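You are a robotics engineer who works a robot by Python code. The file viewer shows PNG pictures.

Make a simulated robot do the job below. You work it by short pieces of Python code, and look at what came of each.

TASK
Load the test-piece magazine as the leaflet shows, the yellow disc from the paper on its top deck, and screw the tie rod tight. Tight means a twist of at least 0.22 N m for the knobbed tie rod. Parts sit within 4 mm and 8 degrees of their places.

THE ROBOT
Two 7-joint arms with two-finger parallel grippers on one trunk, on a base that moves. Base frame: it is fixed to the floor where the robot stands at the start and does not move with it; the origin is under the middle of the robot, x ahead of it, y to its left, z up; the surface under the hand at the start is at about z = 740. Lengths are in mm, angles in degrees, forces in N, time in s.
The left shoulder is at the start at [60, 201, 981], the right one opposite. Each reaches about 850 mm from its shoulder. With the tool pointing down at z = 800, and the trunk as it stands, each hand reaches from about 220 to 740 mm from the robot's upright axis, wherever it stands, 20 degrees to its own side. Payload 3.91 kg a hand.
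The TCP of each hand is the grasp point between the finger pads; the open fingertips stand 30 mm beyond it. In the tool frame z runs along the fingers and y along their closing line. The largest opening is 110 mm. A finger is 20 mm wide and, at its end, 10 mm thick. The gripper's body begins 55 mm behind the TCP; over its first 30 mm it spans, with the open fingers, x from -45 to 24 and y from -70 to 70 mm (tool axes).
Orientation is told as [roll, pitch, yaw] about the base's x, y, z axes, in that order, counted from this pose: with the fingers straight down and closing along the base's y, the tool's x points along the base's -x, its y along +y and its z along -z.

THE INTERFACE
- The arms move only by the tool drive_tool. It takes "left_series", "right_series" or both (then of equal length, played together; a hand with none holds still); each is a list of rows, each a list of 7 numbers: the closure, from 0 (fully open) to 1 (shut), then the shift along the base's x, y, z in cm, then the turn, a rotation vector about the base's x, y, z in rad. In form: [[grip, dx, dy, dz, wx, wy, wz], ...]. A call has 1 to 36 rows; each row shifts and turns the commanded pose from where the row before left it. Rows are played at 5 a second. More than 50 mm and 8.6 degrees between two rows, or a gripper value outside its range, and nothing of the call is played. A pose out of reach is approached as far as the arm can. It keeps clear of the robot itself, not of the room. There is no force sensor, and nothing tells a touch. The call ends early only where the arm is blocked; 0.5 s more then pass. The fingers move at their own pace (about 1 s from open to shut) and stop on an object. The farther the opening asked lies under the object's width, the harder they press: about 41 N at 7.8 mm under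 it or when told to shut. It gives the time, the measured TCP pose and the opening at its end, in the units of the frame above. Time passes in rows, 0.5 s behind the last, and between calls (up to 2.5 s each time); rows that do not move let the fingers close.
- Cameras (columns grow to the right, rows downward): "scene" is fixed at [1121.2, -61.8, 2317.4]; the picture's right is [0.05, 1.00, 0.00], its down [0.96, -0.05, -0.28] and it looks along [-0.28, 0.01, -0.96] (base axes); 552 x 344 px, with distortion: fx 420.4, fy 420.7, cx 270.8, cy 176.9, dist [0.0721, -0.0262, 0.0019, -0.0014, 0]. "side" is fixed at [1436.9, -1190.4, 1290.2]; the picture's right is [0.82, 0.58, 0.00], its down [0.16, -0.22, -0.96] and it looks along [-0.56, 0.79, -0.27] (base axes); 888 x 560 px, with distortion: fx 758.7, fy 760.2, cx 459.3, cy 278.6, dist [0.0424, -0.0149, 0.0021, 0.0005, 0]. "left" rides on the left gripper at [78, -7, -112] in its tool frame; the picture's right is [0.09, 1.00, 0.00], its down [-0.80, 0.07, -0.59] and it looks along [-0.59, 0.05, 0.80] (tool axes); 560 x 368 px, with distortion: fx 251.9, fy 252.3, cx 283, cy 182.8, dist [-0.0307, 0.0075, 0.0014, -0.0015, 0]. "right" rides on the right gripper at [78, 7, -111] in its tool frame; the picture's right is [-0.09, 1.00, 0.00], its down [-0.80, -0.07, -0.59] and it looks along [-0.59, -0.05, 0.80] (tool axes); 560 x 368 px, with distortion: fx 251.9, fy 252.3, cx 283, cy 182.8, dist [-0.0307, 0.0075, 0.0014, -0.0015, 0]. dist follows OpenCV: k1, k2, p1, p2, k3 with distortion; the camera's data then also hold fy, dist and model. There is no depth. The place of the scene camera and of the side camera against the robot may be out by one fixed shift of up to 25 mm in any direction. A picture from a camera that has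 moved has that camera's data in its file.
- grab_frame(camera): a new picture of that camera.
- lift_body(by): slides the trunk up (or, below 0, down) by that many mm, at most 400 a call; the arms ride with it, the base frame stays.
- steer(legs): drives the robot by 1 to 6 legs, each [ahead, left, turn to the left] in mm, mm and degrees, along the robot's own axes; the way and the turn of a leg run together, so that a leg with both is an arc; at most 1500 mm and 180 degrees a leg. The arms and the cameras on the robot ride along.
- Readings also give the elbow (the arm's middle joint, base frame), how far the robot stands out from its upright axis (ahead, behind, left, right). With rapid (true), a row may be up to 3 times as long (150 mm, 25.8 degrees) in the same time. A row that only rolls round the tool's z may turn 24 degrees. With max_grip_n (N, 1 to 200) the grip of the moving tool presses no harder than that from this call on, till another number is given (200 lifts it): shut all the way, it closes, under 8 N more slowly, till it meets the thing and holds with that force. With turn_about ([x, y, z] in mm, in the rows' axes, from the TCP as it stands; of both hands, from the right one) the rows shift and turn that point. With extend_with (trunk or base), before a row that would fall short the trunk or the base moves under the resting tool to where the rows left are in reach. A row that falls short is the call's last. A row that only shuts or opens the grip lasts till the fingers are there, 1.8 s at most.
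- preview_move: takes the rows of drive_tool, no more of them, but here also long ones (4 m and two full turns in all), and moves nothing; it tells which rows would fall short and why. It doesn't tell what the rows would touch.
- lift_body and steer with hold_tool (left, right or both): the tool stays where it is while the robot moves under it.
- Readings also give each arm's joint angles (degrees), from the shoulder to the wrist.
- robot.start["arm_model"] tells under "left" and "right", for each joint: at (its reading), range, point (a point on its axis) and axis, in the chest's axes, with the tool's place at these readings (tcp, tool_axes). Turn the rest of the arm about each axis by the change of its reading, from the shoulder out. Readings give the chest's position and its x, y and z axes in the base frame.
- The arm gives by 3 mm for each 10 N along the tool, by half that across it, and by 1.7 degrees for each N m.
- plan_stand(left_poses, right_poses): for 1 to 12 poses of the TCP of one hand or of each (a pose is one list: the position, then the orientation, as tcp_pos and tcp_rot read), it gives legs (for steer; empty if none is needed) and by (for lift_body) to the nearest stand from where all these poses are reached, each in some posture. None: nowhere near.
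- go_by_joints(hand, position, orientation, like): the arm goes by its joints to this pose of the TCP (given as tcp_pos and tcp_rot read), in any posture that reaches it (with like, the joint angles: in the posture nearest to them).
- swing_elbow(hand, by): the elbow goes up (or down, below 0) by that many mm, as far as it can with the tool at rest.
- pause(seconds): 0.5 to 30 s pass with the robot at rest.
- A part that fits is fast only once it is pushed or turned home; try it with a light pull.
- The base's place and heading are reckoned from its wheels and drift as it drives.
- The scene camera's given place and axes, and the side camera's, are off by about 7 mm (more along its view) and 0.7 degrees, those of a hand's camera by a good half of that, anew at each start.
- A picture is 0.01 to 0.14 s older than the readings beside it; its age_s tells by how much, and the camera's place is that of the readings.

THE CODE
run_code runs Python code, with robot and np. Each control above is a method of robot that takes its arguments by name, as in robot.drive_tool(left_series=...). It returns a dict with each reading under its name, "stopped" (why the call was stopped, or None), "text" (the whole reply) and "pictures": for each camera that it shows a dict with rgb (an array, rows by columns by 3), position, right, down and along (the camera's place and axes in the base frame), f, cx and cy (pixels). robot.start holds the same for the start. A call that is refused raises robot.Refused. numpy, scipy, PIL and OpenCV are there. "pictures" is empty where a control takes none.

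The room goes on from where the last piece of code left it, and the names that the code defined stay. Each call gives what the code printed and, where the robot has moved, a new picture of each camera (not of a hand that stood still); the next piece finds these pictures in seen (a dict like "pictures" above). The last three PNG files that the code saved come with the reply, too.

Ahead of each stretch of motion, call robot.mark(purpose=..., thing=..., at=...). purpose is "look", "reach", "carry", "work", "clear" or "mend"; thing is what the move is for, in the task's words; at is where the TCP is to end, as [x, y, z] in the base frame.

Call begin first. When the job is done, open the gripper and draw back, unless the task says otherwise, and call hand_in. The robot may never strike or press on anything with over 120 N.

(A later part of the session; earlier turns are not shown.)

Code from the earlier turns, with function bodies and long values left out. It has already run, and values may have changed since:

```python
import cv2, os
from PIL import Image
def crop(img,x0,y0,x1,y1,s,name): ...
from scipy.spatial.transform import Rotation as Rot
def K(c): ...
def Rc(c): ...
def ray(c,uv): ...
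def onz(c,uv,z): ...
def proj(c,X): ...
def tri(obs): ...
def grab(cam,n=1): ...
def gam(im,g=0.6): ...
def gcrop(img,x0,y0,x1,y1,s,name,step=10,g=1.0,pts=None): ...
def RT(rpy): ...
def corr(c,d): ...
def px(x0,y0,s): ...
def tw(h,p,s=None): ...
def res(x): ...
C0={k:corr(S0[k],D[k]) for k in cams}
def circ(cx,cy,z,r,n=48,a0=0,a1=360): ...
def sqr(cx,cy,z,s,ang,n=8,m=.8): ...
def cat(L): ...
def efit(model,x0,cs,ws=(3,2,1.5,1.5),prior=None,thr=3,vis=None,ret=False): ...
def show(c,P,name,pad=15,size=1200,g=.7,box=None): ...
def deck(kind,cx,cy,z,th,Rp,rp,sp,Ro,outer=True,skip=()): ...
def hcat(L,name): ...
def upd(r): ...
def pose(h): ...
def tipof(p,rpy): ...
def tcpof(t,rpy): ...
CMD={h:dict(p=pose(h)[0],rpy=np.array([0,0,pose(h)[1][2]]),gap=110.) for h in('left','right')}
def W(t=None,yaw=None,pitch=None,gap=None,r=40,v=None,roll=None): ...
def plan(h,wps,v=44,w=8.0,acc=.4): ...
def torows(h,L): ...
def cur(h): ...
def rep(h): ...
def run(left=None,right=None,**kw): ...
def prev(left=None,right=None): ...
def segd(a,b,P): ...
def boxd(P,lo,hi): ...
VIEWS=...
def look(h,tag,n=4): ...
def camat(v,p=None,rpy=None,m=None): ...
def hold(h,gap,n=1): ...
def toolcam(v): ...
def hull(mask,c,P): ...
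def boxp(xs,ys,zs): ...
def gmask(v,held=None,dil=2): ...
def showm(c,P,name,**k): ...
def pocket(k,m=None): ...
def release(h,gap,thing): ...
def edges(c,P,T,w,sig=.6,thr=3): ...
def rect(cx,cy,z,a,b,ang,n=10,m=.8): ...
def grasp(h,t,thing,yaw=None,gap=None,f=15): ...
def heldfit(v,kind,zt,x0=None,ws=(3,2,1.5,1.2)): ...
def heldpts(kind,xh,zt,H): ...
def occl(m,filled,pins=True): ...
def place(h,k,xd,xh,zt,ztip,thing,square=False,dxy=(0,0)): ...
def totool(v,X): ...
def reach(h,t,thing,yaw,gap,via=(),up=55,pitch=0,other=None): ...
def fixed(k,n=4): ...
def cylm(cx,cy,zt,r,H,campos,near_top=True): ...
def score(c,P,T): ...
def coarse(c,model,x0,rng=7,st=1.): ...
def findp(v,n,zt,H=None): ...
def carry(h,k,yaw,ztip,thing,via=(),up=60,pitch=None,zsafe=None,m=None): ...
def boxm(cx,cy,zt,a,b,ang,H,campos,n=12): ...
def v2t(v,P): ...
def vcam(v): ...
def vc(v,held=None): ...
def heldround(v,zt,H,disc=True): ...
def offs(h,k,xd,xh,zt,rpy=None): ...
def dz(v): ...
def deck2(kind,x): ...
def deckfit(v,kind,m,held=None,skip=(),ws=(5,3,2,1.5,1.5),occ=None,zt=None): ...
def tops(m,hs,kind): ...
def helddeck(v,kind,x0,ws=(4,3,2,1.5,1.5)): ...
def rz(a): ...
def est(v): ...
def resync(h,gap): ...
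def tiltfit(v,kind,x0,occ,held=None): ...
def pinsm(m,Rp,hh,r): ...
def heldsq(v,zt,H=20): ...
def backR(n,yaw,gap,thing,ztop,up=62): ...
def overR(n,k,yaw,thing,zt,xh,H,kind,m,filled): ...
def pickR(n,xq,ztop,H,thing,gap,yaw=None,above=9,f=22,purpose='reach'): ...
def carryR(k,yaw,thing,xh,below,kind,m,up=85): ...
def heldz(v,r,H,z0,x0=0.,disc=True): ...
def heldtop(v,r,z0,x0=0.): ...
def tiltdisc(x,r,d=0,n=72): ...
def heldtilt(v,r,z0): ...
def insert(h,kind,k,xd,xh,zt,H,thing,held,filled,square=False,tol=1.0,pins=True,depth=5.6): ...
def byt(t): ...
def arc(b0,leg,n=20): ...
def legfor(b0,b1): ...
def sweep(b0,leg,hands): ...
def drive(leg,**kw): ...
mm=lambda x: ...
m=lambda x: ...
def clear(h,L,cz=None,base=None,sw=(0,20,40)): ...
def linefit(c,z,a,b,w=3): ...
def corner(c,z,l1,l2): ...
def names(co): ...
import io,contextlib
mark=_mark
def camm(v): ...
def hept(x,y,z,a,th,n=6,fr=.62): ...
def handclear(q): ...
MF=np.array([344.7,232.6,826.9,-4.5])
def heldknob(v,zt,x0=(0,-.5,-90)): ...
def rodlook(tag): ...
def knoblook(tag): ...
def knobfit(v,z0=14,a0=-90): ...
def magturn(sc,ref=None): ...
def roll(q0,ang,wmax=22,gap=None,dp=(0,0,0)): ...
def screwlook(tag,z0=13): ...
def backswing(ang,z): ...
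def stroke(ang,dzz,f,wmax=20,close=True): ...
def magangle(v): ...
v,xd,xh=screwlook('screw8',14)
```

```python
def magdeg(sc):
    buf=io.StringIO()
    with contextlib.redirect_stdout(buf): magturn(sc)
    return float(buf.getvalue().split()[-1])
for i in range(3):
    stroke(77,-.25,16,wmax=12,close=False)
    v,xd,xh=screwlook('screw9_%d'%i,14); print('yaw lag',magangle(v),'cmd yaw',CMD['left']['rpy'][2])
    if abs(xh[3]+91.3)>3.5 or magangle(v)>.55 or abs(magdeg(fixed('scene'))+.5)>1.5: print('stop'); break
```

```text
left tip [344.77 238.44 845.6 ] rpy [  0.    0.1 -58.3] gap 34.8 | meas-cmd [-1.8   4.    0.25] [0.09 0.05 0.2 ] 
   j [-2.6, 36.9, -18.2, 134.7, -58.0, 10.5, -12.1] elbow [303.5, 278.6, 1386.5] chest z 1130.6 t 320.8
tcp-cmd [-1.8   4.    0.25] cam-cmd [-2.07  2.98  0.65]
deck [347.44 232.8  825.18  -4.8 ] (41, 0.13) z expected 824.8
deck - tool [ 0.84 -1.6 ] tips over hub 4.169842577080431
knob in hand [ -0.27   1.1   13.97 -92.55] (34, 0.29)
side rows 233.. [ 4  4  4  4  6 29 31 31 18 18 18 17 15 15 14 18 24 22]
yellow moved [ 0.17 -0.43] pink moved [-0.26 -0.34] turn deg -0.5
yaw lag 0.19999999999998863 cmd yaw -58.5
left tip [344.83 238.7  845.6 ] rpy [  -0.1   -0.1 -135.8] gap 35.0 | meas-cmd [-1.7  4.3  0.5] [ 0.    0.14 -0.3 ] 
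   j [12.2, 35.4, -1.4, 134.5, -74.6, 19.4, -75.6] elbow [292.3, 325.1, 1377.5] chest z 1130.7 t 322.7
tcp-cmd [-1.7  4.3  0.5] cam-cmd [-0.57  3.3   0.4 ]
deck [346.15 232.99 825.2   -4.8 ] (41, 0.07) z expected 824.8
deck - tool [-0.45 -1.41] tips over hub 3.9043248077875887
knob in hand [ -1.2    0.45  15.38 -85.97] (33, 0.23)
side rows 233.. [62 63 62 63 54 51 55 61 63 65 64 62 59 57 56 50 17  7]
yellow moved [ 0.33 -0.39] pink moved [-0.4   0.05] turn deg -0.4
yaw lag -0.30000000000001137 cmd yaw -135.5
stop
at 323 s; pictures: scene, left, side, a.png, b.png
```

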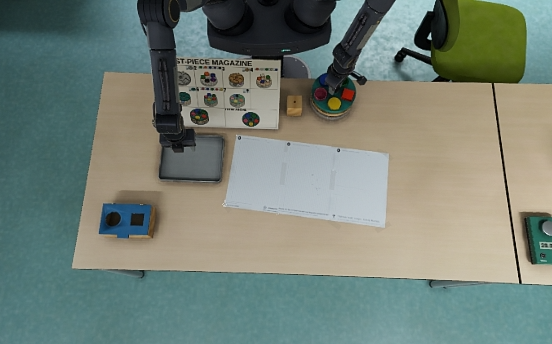

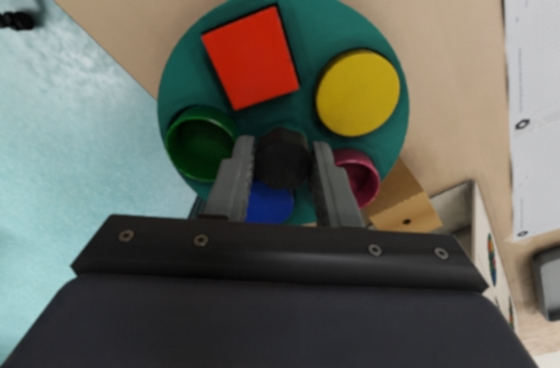

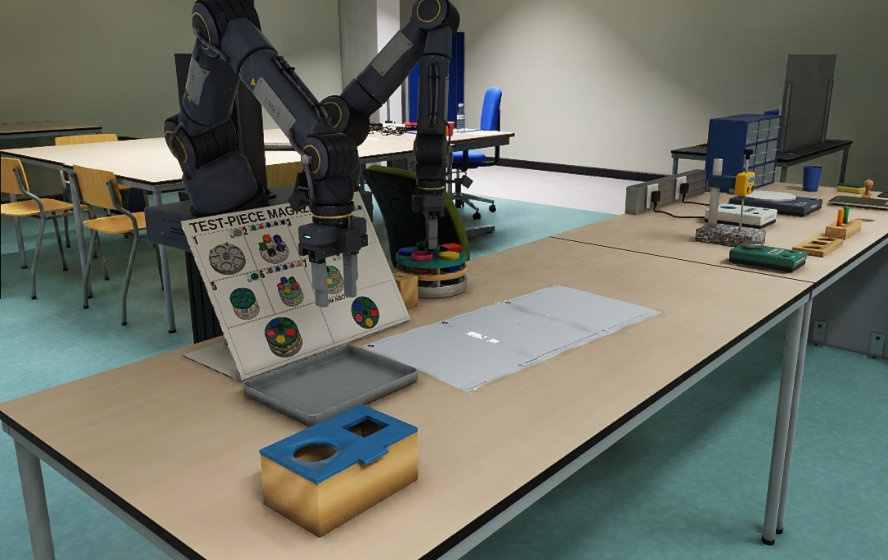

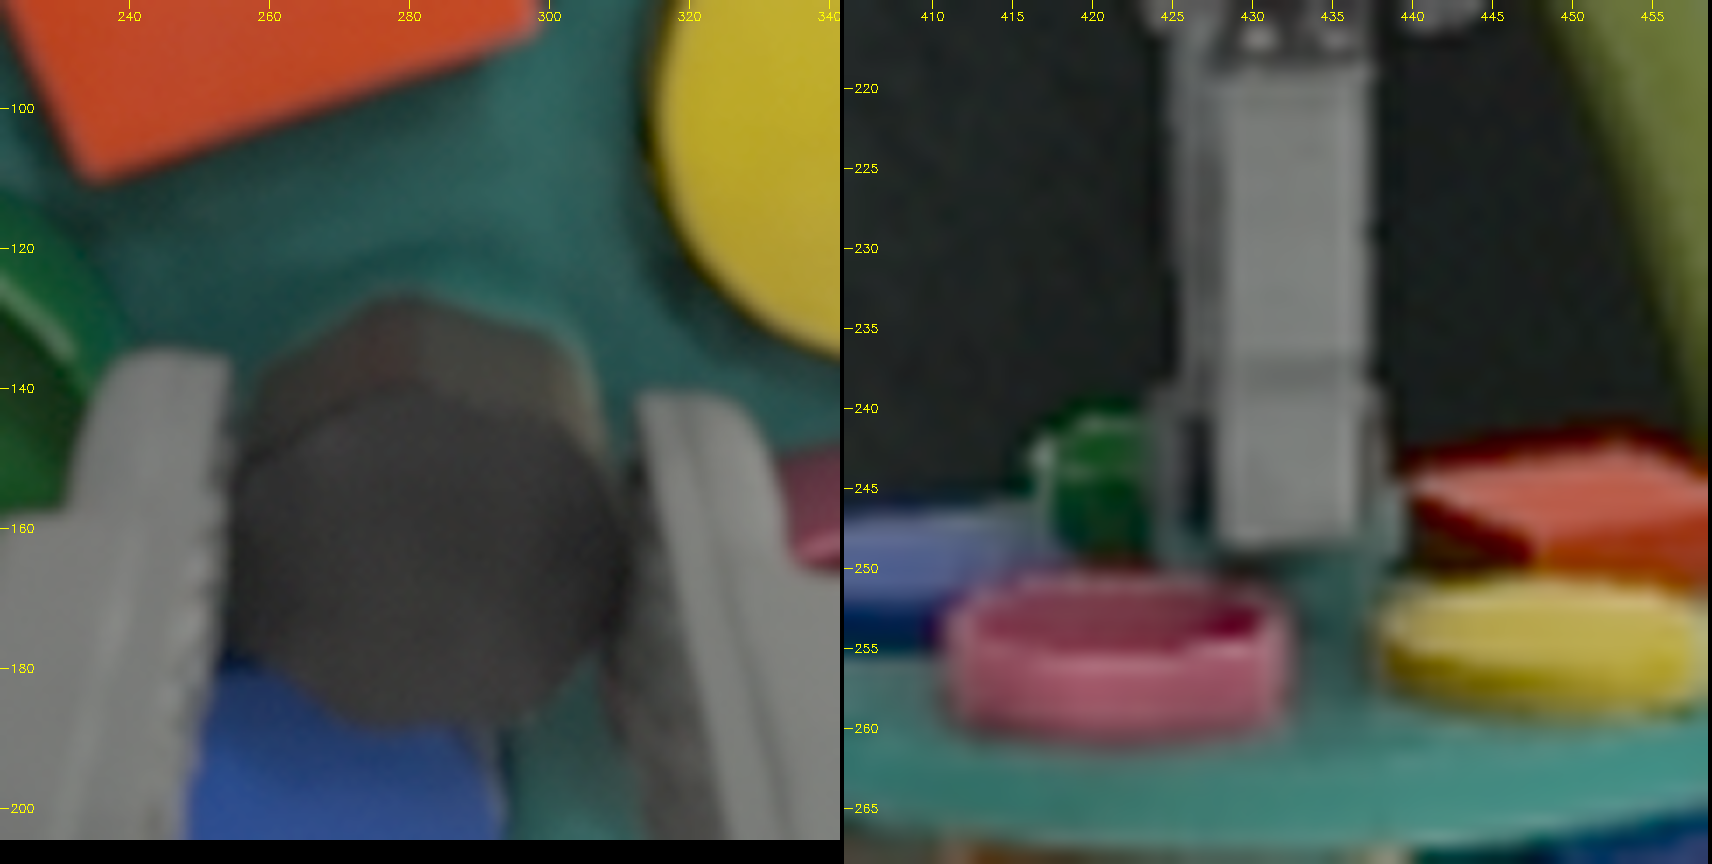

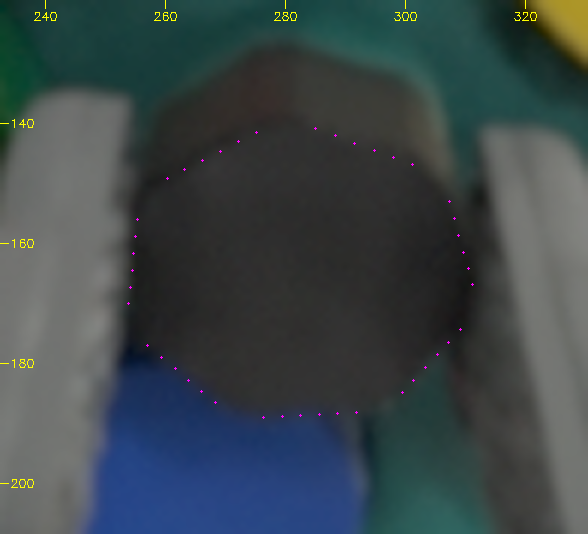

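```python
stroke(80,-.25,16,wmax=12,close=False)
v,xd,xh=screwlook('screw10',14); print('yaw lag',magangle(v),'cmd yaw',CMD['left']['rpy'][2])
S=[w for w in VIEWS if w['tag'] in('screw4','screw7','screw10')]
hcat([gcrop(w['c']['rgb'],245,110,320,200,8,None,g=.45,step=10) for w in S],'b.png')
hcat([gcrop(w['side']['rgb'],414,228,450,258,16,None,g=.55,step=5) for w in S],'c.png')
```

```text
left tip [343.39 236.77 845.6 ] rpy [ -0.1  -0.1 144.7] gap 35.0 | meas-cmd [-3.2   2.3   0.75] [0.14 0.02 0.2 ] 
   j [20.9, 35.9, 8.5, 134.6, -80.4, 24.9, -150.8] elbow [286.5, 354.2, 1362.6] chest z 1130.7 t 324.6
tcp-cmd [-3.2   2.3   0.75] cam-cmd [-1.63  2.21  1.55]
deck [345.9  234.34 825.18  -4.8 ] (40, 0.08) z expected 824.0
deck - tool [-0.7  -0.06] tips over hub 3.672678958888582
knob in hand [  1.65   0.08  11.8  -90.4 ] (32, 0.15)
side rows 233.. [ 4  4  4  4  4 20 31 31 21 16 16 15 13 14 14 14 22 21]
yellow moved [ 0.32 -0.58] pink moved [-0.15 -0.43] turn deg -0.6
yaw lag 0.20000000000004547 cmd yaw -215.5
at 325 s; pictures: scene, left, side, a.png, b.png, c.png
```

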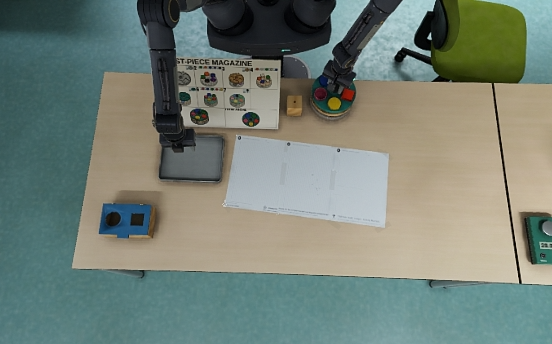

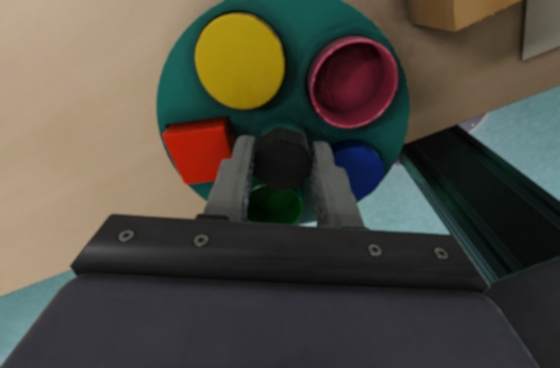

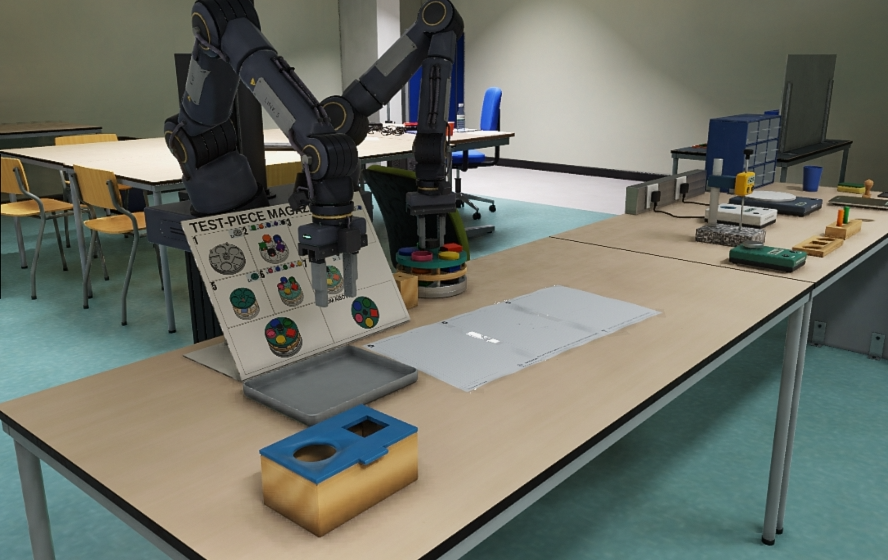

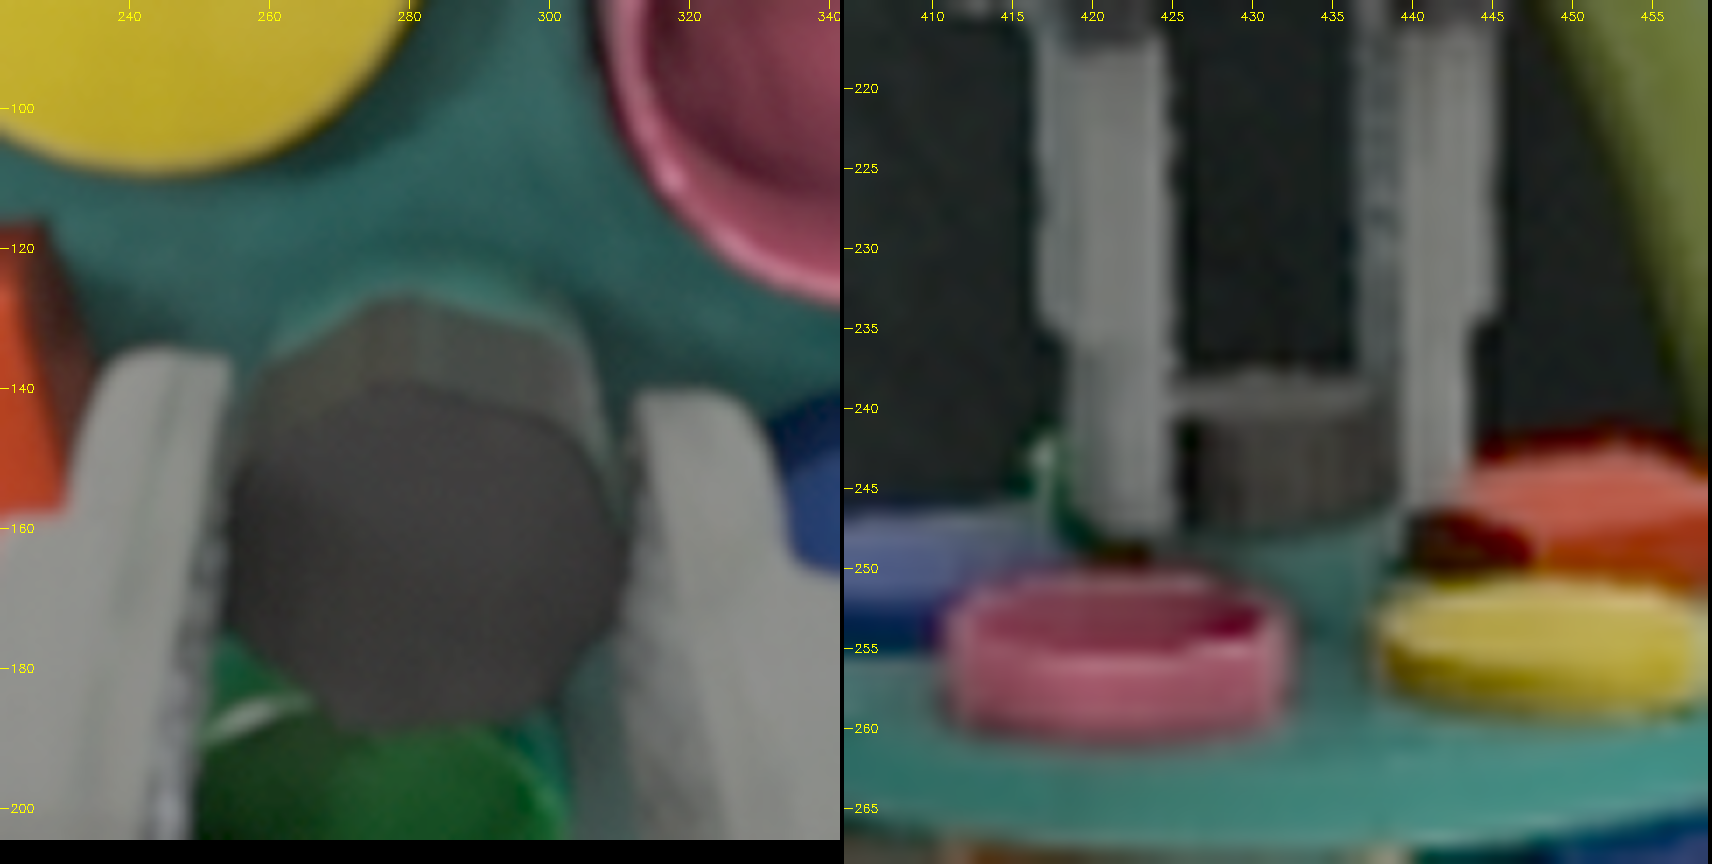

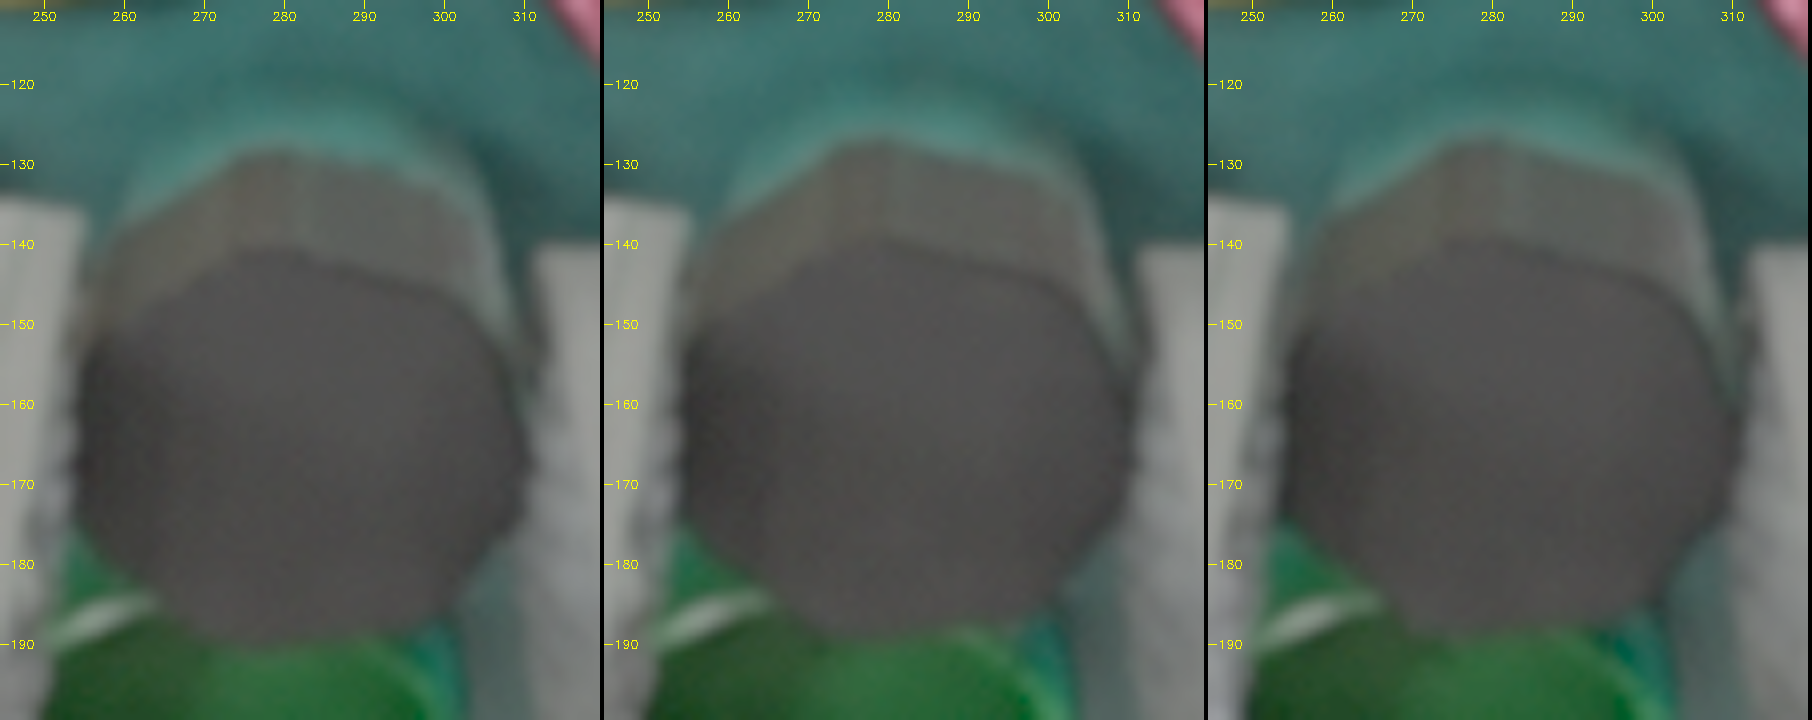

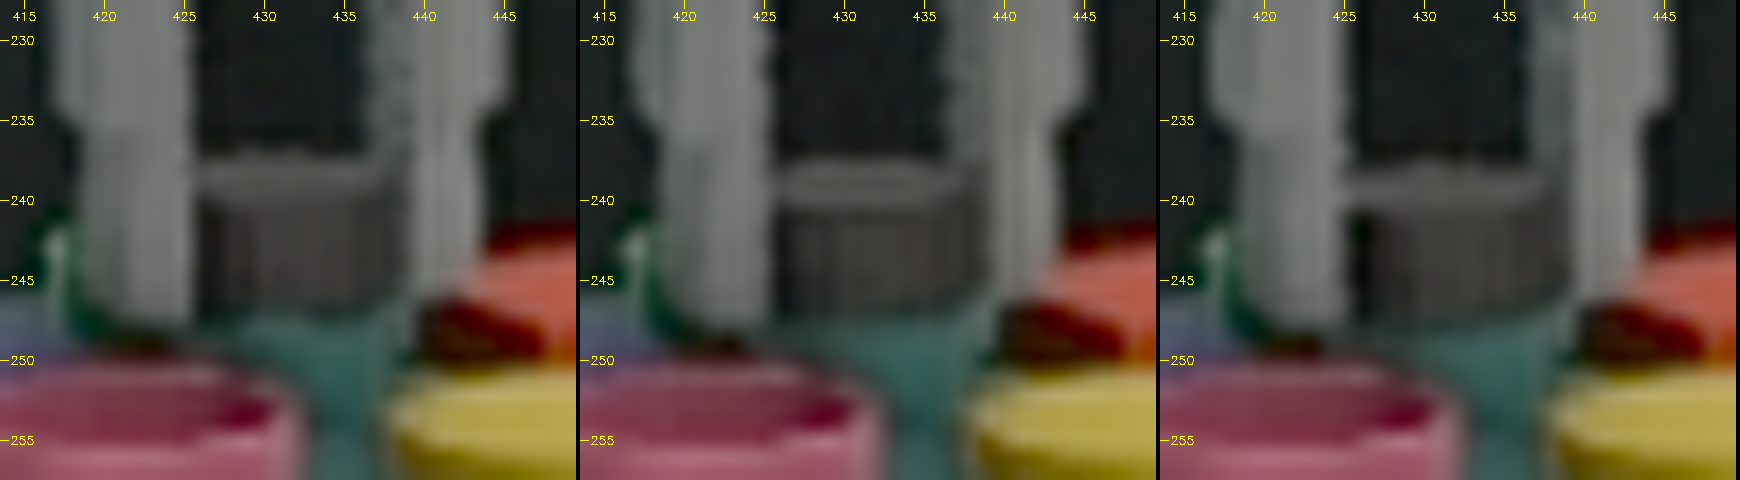

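```python
backswing(309,846.2)
v=look('left','back5'); xh,P_,ct=knobfit(v,13); est(v)
assert abs(xh[3]+90)<7 and abs(xh[1])<2.5
for i in range(4):
    stroke(64.3,-.6 if i==0 else -.15,16,wmax=12,close=i==0)
    v,xd,xh=screwlook('screw11_%d'%i,14); print('yaw lag',magangle(v),'cmd yaw',CMD['left']['rpy'][2])
    if abs(xh[3]+90.5)>5.5 or magangle(v)>.55 or abs(magdeg(fixed('scene'))+.5)>1.5: print('stop'); break
hcat([gcrop(w['c']['rgb'],245,110,320,200,5,None,g=.45,step=20) for w in VIEWS if w['tag'].startswith('screw11') or w['tag']=='back5'],'c.png')
```

```text
left tip [346.18 236.95 846.2 ] rpy [ 0.2 -0.5 93.6] gap 44.8 | meas-cmd [-0.3  2.3  0. ] [0.49 0.23 0.1 ] 
   j [-17.3, 41.6, -34.5, 134.5, 18.0, 6.3, 67.2] elbow [315.9, 219.4, 1394.3] chest z 1130.7 t 328.3
knob in hand [  0.52   1.28  12.83 -90.82] (37, 0.14)
tcp-cmd [-0.3  2.3  0. ] cam-cmd [-0.46  0.63 -1.2 ]
left tip [344.69 237.43 846.3 ] rpy [ 0.4 -0.2 30.1] gap 34.8 | meas-cmd [-1.9  2.8  0.7] [0.45 0.02 0.9 ] 
   j [-13.5, 40.0, -30.2, 134.8, -12.1, 5.7, 32.8] elbow [309.5, 235.1, 1391.4] chest z 1130.6 t 331.1
tcp-cmd [-1.9  2.8  0.7] cam-cmd [-2.05  1.36  0.6 ]
deck [347.85 233.93 825.51  -4.8 ] (44, 0.34) z expected 824.5
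deck - tool [ 1.25 -0.47] tips over hub 4.087664832117753
knob in hand [ -1.46   0.45  16.27 -97.99] (39, 0.21)
side rows 233.. [65 64 64 64 55 50 54 61 63 65 65 66 64 61 59 51 16  6]
yellow moved [ 0.33 -0.48] pink moved [-0.43  0.08] turn deg -0.5
yaw lag 0.8999999999999488 cmd yaw 29.200000000000063
stop
at 331 s; pictures: scene, left, side, a.png, b.png, c.png
```

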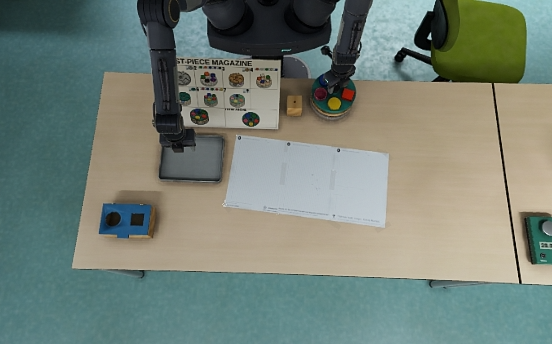

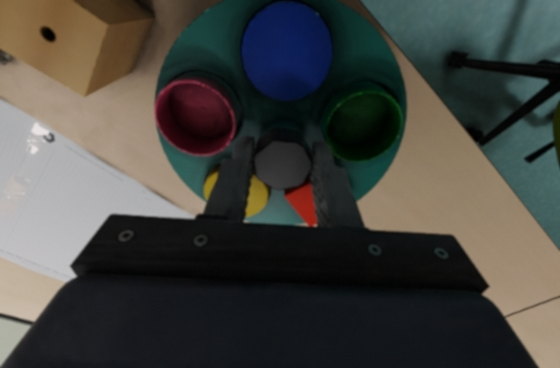

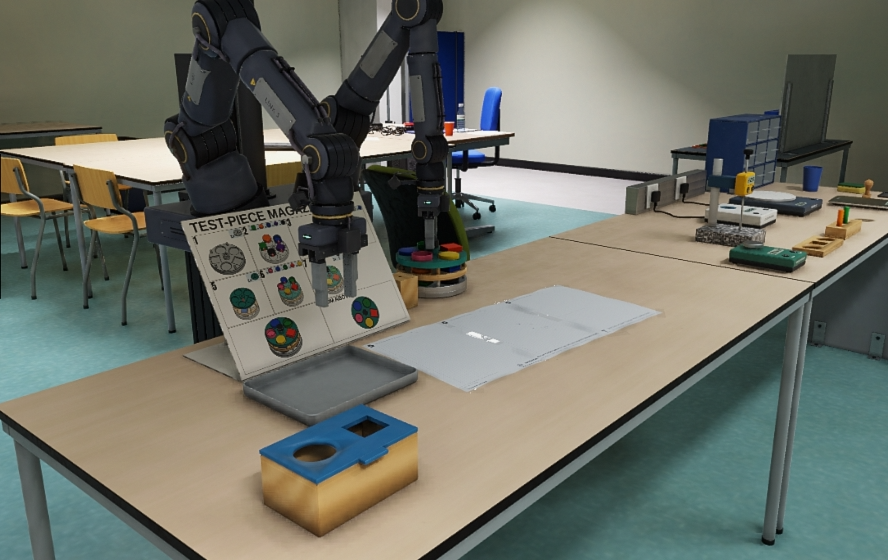

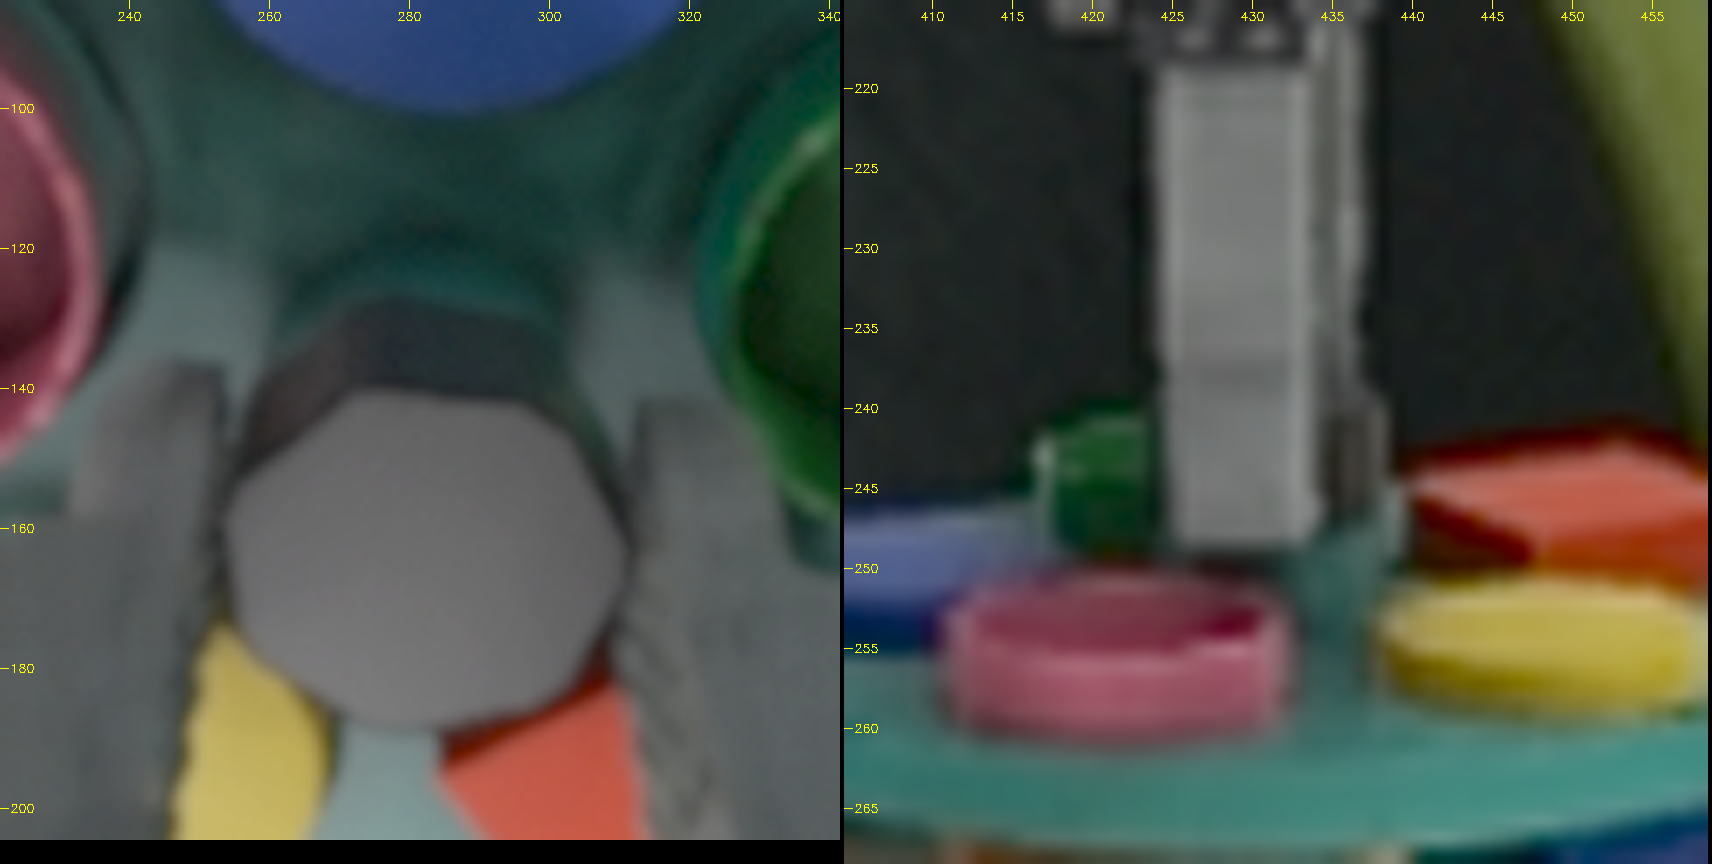

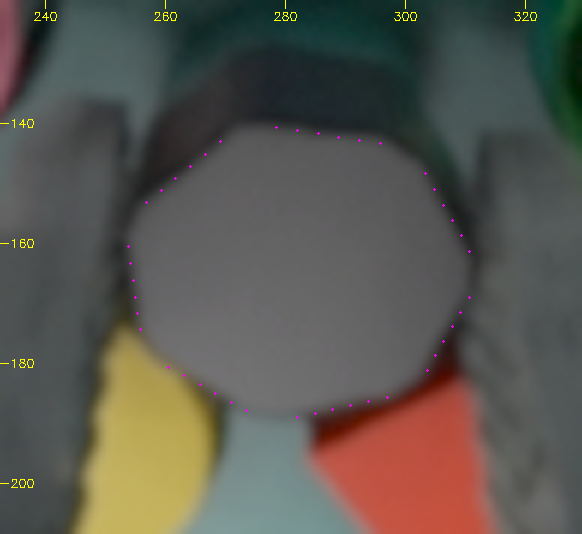

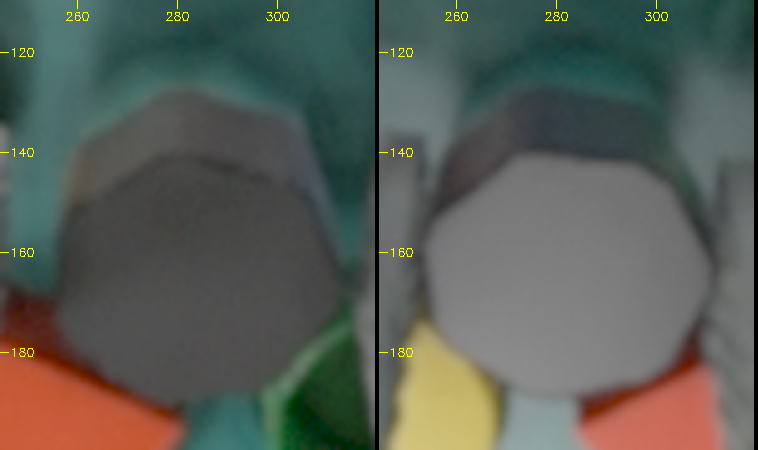

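```python
def camlag(v):
    c0=camat(v); Rm=Rc(v['c']); return Rm.T@Rc(c0)
def yawcam(v):
    R=RT(v['cmd']['rpy']); A=Rc(v['c']).T@(Rc(VIEWS_REF['c'])@RT(VIEWS_REF['cmd']['rpy']))@R.T; return np.degrees(Rot.from_matrix(A).as_rotvec())[2]
VIEWS_REF=[w for w in VIEWS if w['tag']=='screw8'][-1]
print([(w['tag'],round(yawcam(w),2),round(((w['rpy'][2]-w['cmd']['rpy'][2])+180)%360-180,2)) for w in VIEWS if w['tag'].startswith(('screw','back'))])
v0=v; xh0=xh
q0=cur('left'); L=[]
for a in(0,3,4,4,3):
    q0=q0.copy(); q0[5]-=a; L.append(q0)
mark('work','tie rod',L); run(left=L,max_grip_n=24)
v,xd,xh=screwlook('nip',14); print('yaw lag',magangle(v),yawcam(v),'knob turned',14+(xh[3]-xh0[3]))
vnip=v
```

```text
[('screw1', np.float64(0.28), np.float64(0.2)), ('back1', np.float64(0.21), np.float64(0.2)), ('screw2', np.float64(0.22), np.float64(0.2)), ('screw3', np.float64(0.23), np.float64(0.3)), ('back2', np.float64(0.36), np.float64(0.5)), ('screw4', np.float64(0.27), np.float64(0.3)), ('back3', np.float64(0.18), np.float64(0.3)), ('screw5', np.float64(-0.11), np.float64(-0.1)), ('screw6', np.float64(-0.14), np.float64(-0.2)), ('screw7', np.float64(-0.17), np.float64(-0.2)), ('back4', np.float64(0.41), np.float64(0.4)), ('screw8', np.float64(0.0), np.float64(0.1)), ('screw9_0', np.float64(0.16), np.float64(0.2)), ('screw9_1', np.float64(-0.4), np.float64(-0.3)), ('screw10', np.float64(-0.08), np.float64(0.2)), ('back5', np.float64(0.13), np.float64(0.1)), ('screw11_0', np.float64(0.98), np.float64(0.9))]
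left tip [344.62 237.42 846.3 ] rpy [ 0.2 -0.1 16.6] gap 34.8 | meas-cmd [-2.   2.9  0.7] [ 0.22 -0.04  1.4 ] 
   j [-12.7, 39.7, -29.4, 134.9, -18.6, 5.7, 25.5] elbow [306.9, 239.3, 1395.5] chest z 1130.6 t 332.4
tcp-cmd [-2.   2.9  0.7] cam-cmd [-2.57 -0.44  0.8 ]
deck [347.93 233.63 825.38  -4.8 ] (42, 0.17) z expected 824.5
deck - tool [ 1.33 -0.77] tips over hub 4.221047961974477
knob in hand [ -1.42   0.36  15.92 -98.52] (38, 0.14)
side rows 233.. [63 61 60 59 53 51 52 55 55 56 56 56 55 53 52 41 16  9]
yellow moved [ 0.25 -0.5 ] pink moved [-0.33 -0.28] turn deg -0.5
yaw lag 1.3999999999999488 1.4259499716734927 knob turned 13.472897874977264
at 332 s; pictures: scene, left, side, a.png, b.png
```

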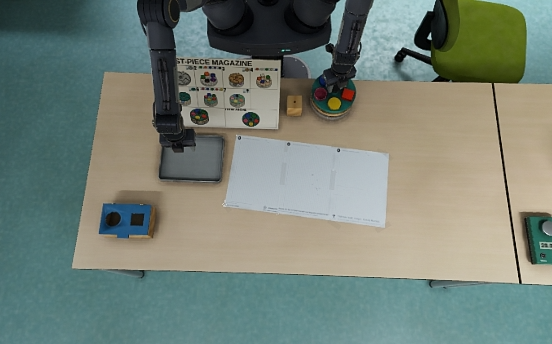

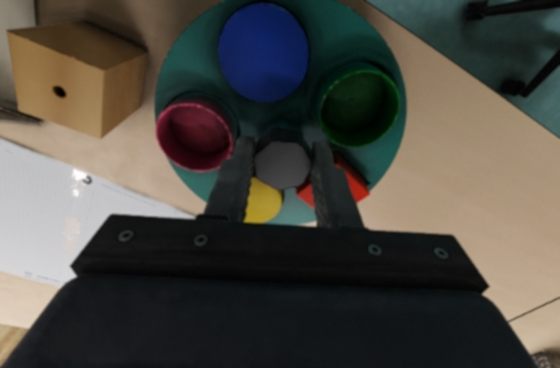

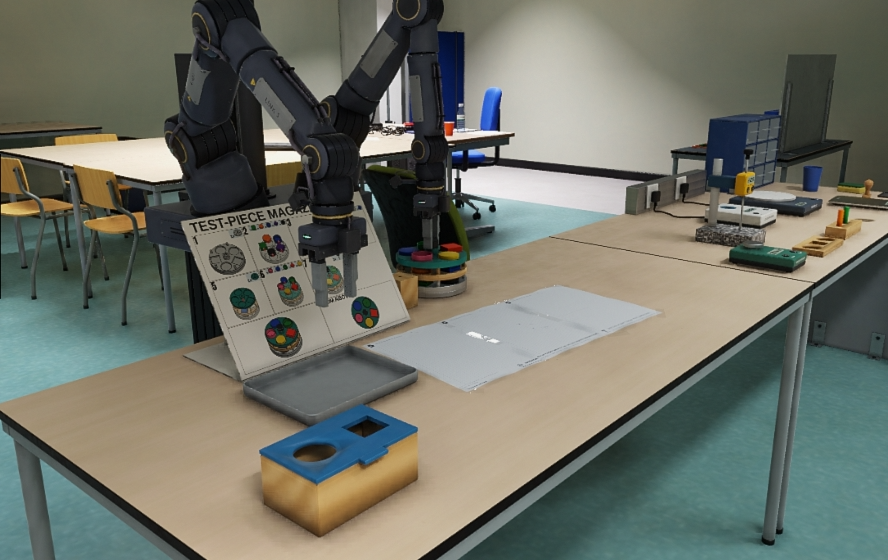

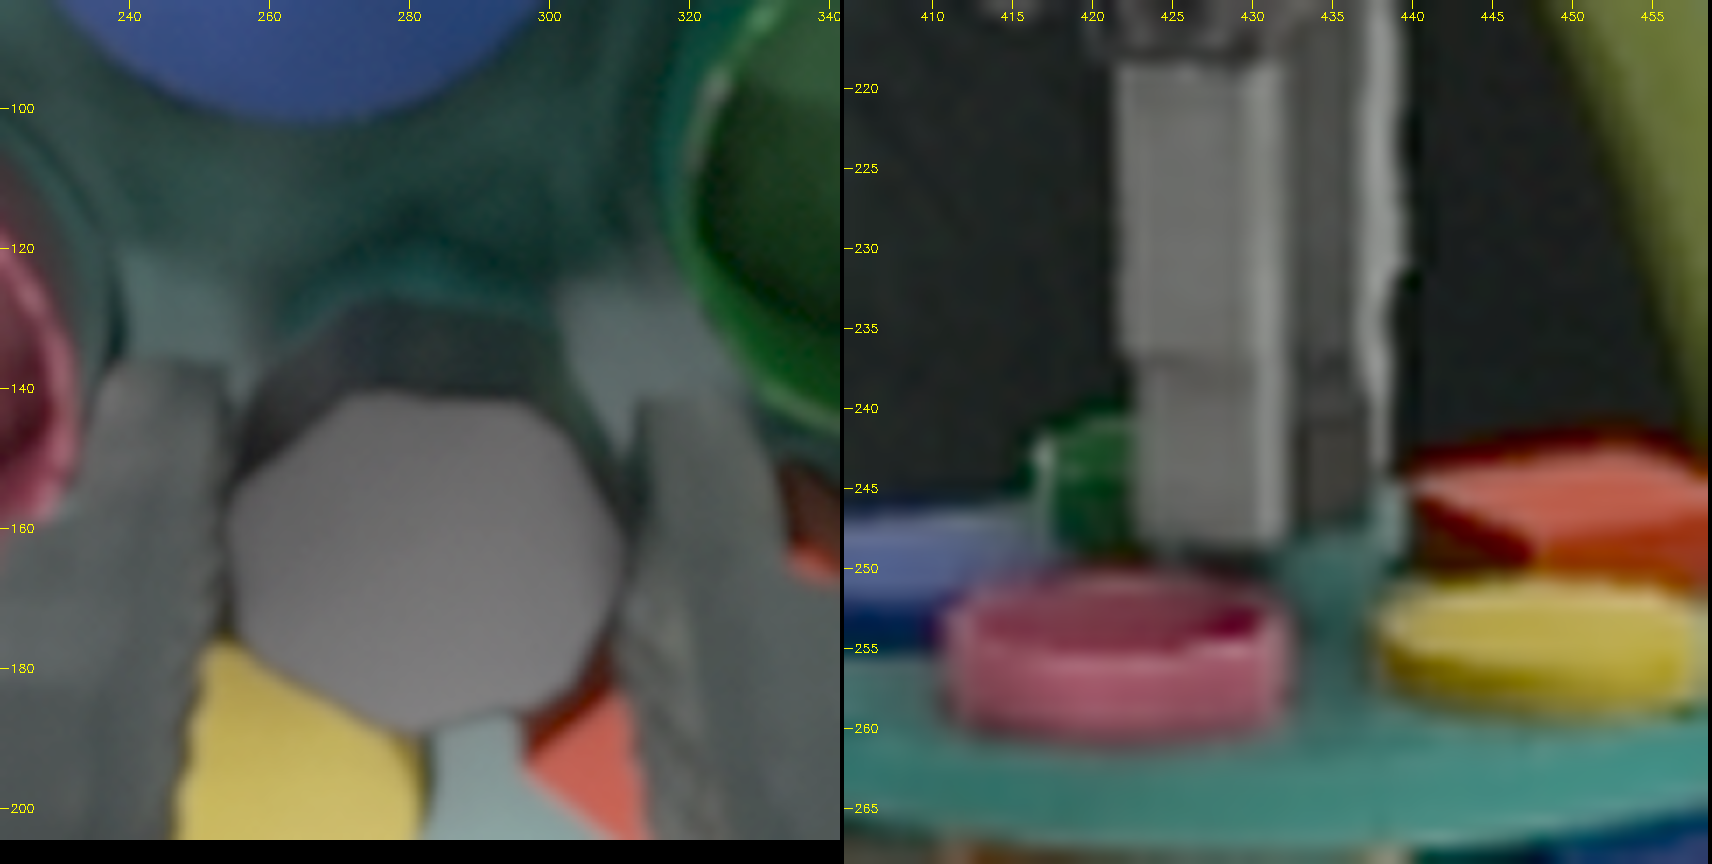

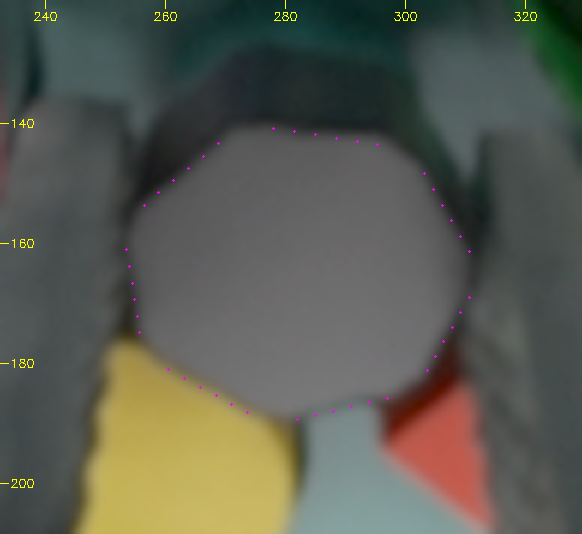

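```python
release('left',50,'tie rod')
v=look('left','released'); xh1,P_,ct=knobfit(v,15,-98); print('yaw lag',magangle(v),yawcam(v))
print('knob angle in the room: before',vnip['rpy'][2]-xh[3],'after',v['rpy'][2]-xh1[3])
show(ct,P_,'a.png',size=700,pad=25,g=1)
t0=cur('left')[:3]
L=plan('left',[W(t0+[0,0,62],r=30),W((400,340,930),yaw=-10,gap=90,r=80),W((430,450,935),yaw=-35,gap=110)])
clear('left',L); prev(left=L)
```

```text
left tip [345.5  237.12 846.4 ] rpy [ 0.4 -0.1 15.1] gap 49.9 | meas-cmd [-1.1  2.5  0.8] [ 0.41  0.01 -0.1 ] 
   j [-12.8, 39.6, -29.2, 134.7, -19.2, 6.0, 24.9] elbow [306.9, 239.3, 1395.5] chest z 1130.7 t 333.1
knob in hand [ -0.56   2.03  16.4  -99.09] (45, 0.18)
yaw lag -0.10000000000005116 -0.06808577326336272
knob angle in the room: before 115.12060699151994 after 114.18585386762987
left leaflet clearance hand 125 (row 0) arm 178 (row 0); shoulder-wrist 248..416; rows 10
left 10 rows: every row is in reach
at 333 s; pictures: scene, left, side, a.png
```

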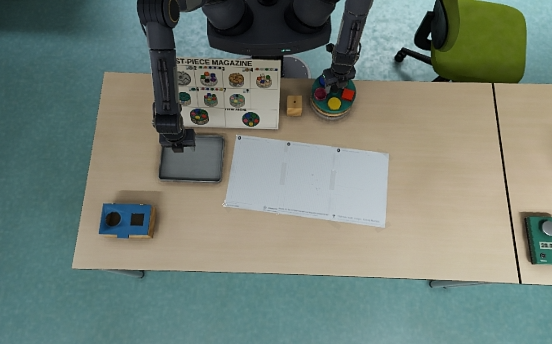

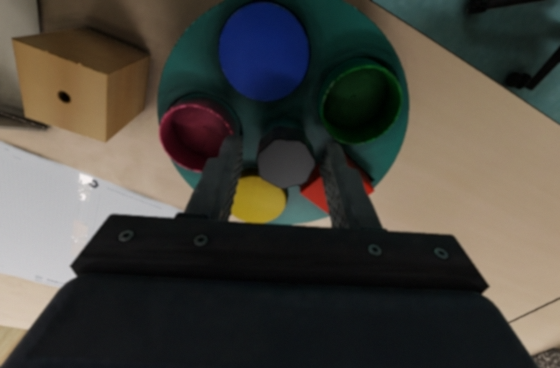

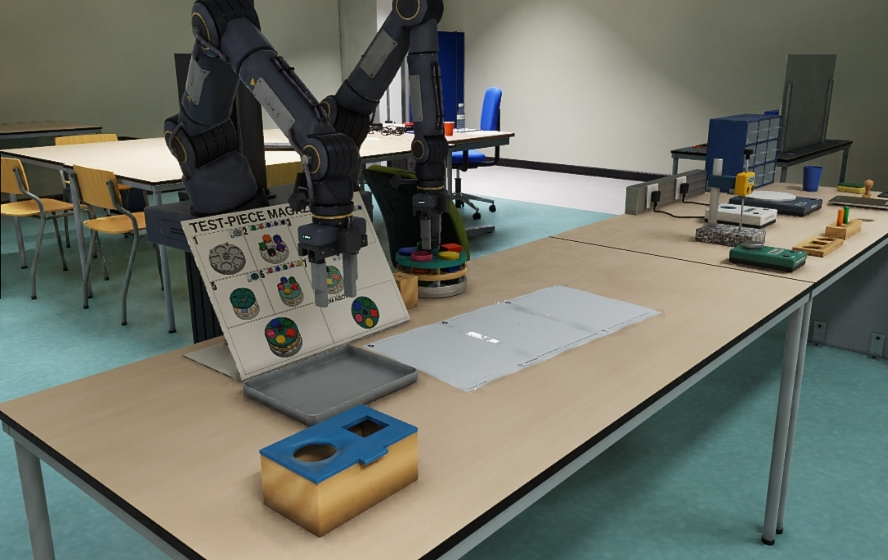

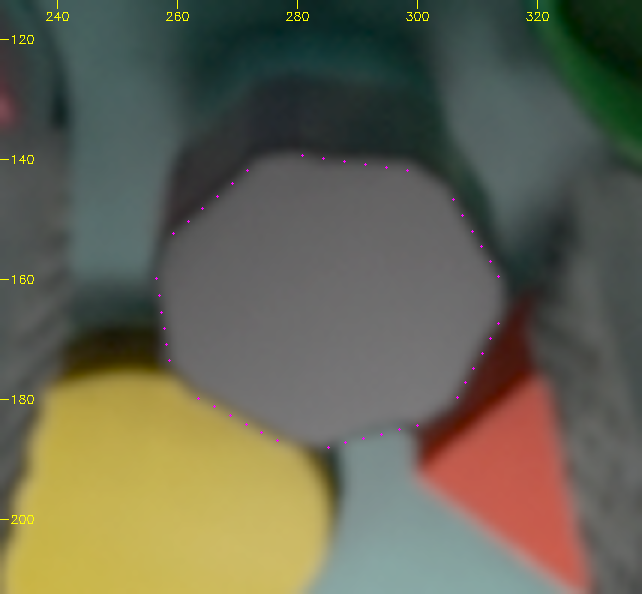

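```python
mark('clear','tie rod',L); run(left=L)
sd=fixed('side',8); sc=fixed('scene',8); magturn(sc)
Pm=tops(MF,{0:16,1:20,2:21,3:16,4:21},'teal')
hcat([show(sd,Pm,None,size=850,pad=42),show(sc,Pm,None,size=650)],'a.png')
Image.fromarray(np.vstack([cv2.resize(x_['rgb'][40:290,60:552],None,fx=2,fy=2,interpolation=cv2.INTER_CUBIC) for x_ in(C0['scene'],sc)])).save('b.png')
```

```text
left tip [428.39 454.37 935.7 ] rpy [  0.1   0.1 -34.9] gap 109.1 | meas-cmd [-1.6  4.3  0.7] [0.14 0.02 0.1 ] 
   j [29.4, 25.1, -7.9, 100.4, -18.5, 43.9, -58.3] elbow [225.8, 365.1, 1394.7] chest z 1130.5 t 335.6
yellow moved [-0.03 -0.31] pink moved [-0.14 -0.46] turn deg -0.3
at 336 s; pictures: scene, left, side, a.png, b.png
```

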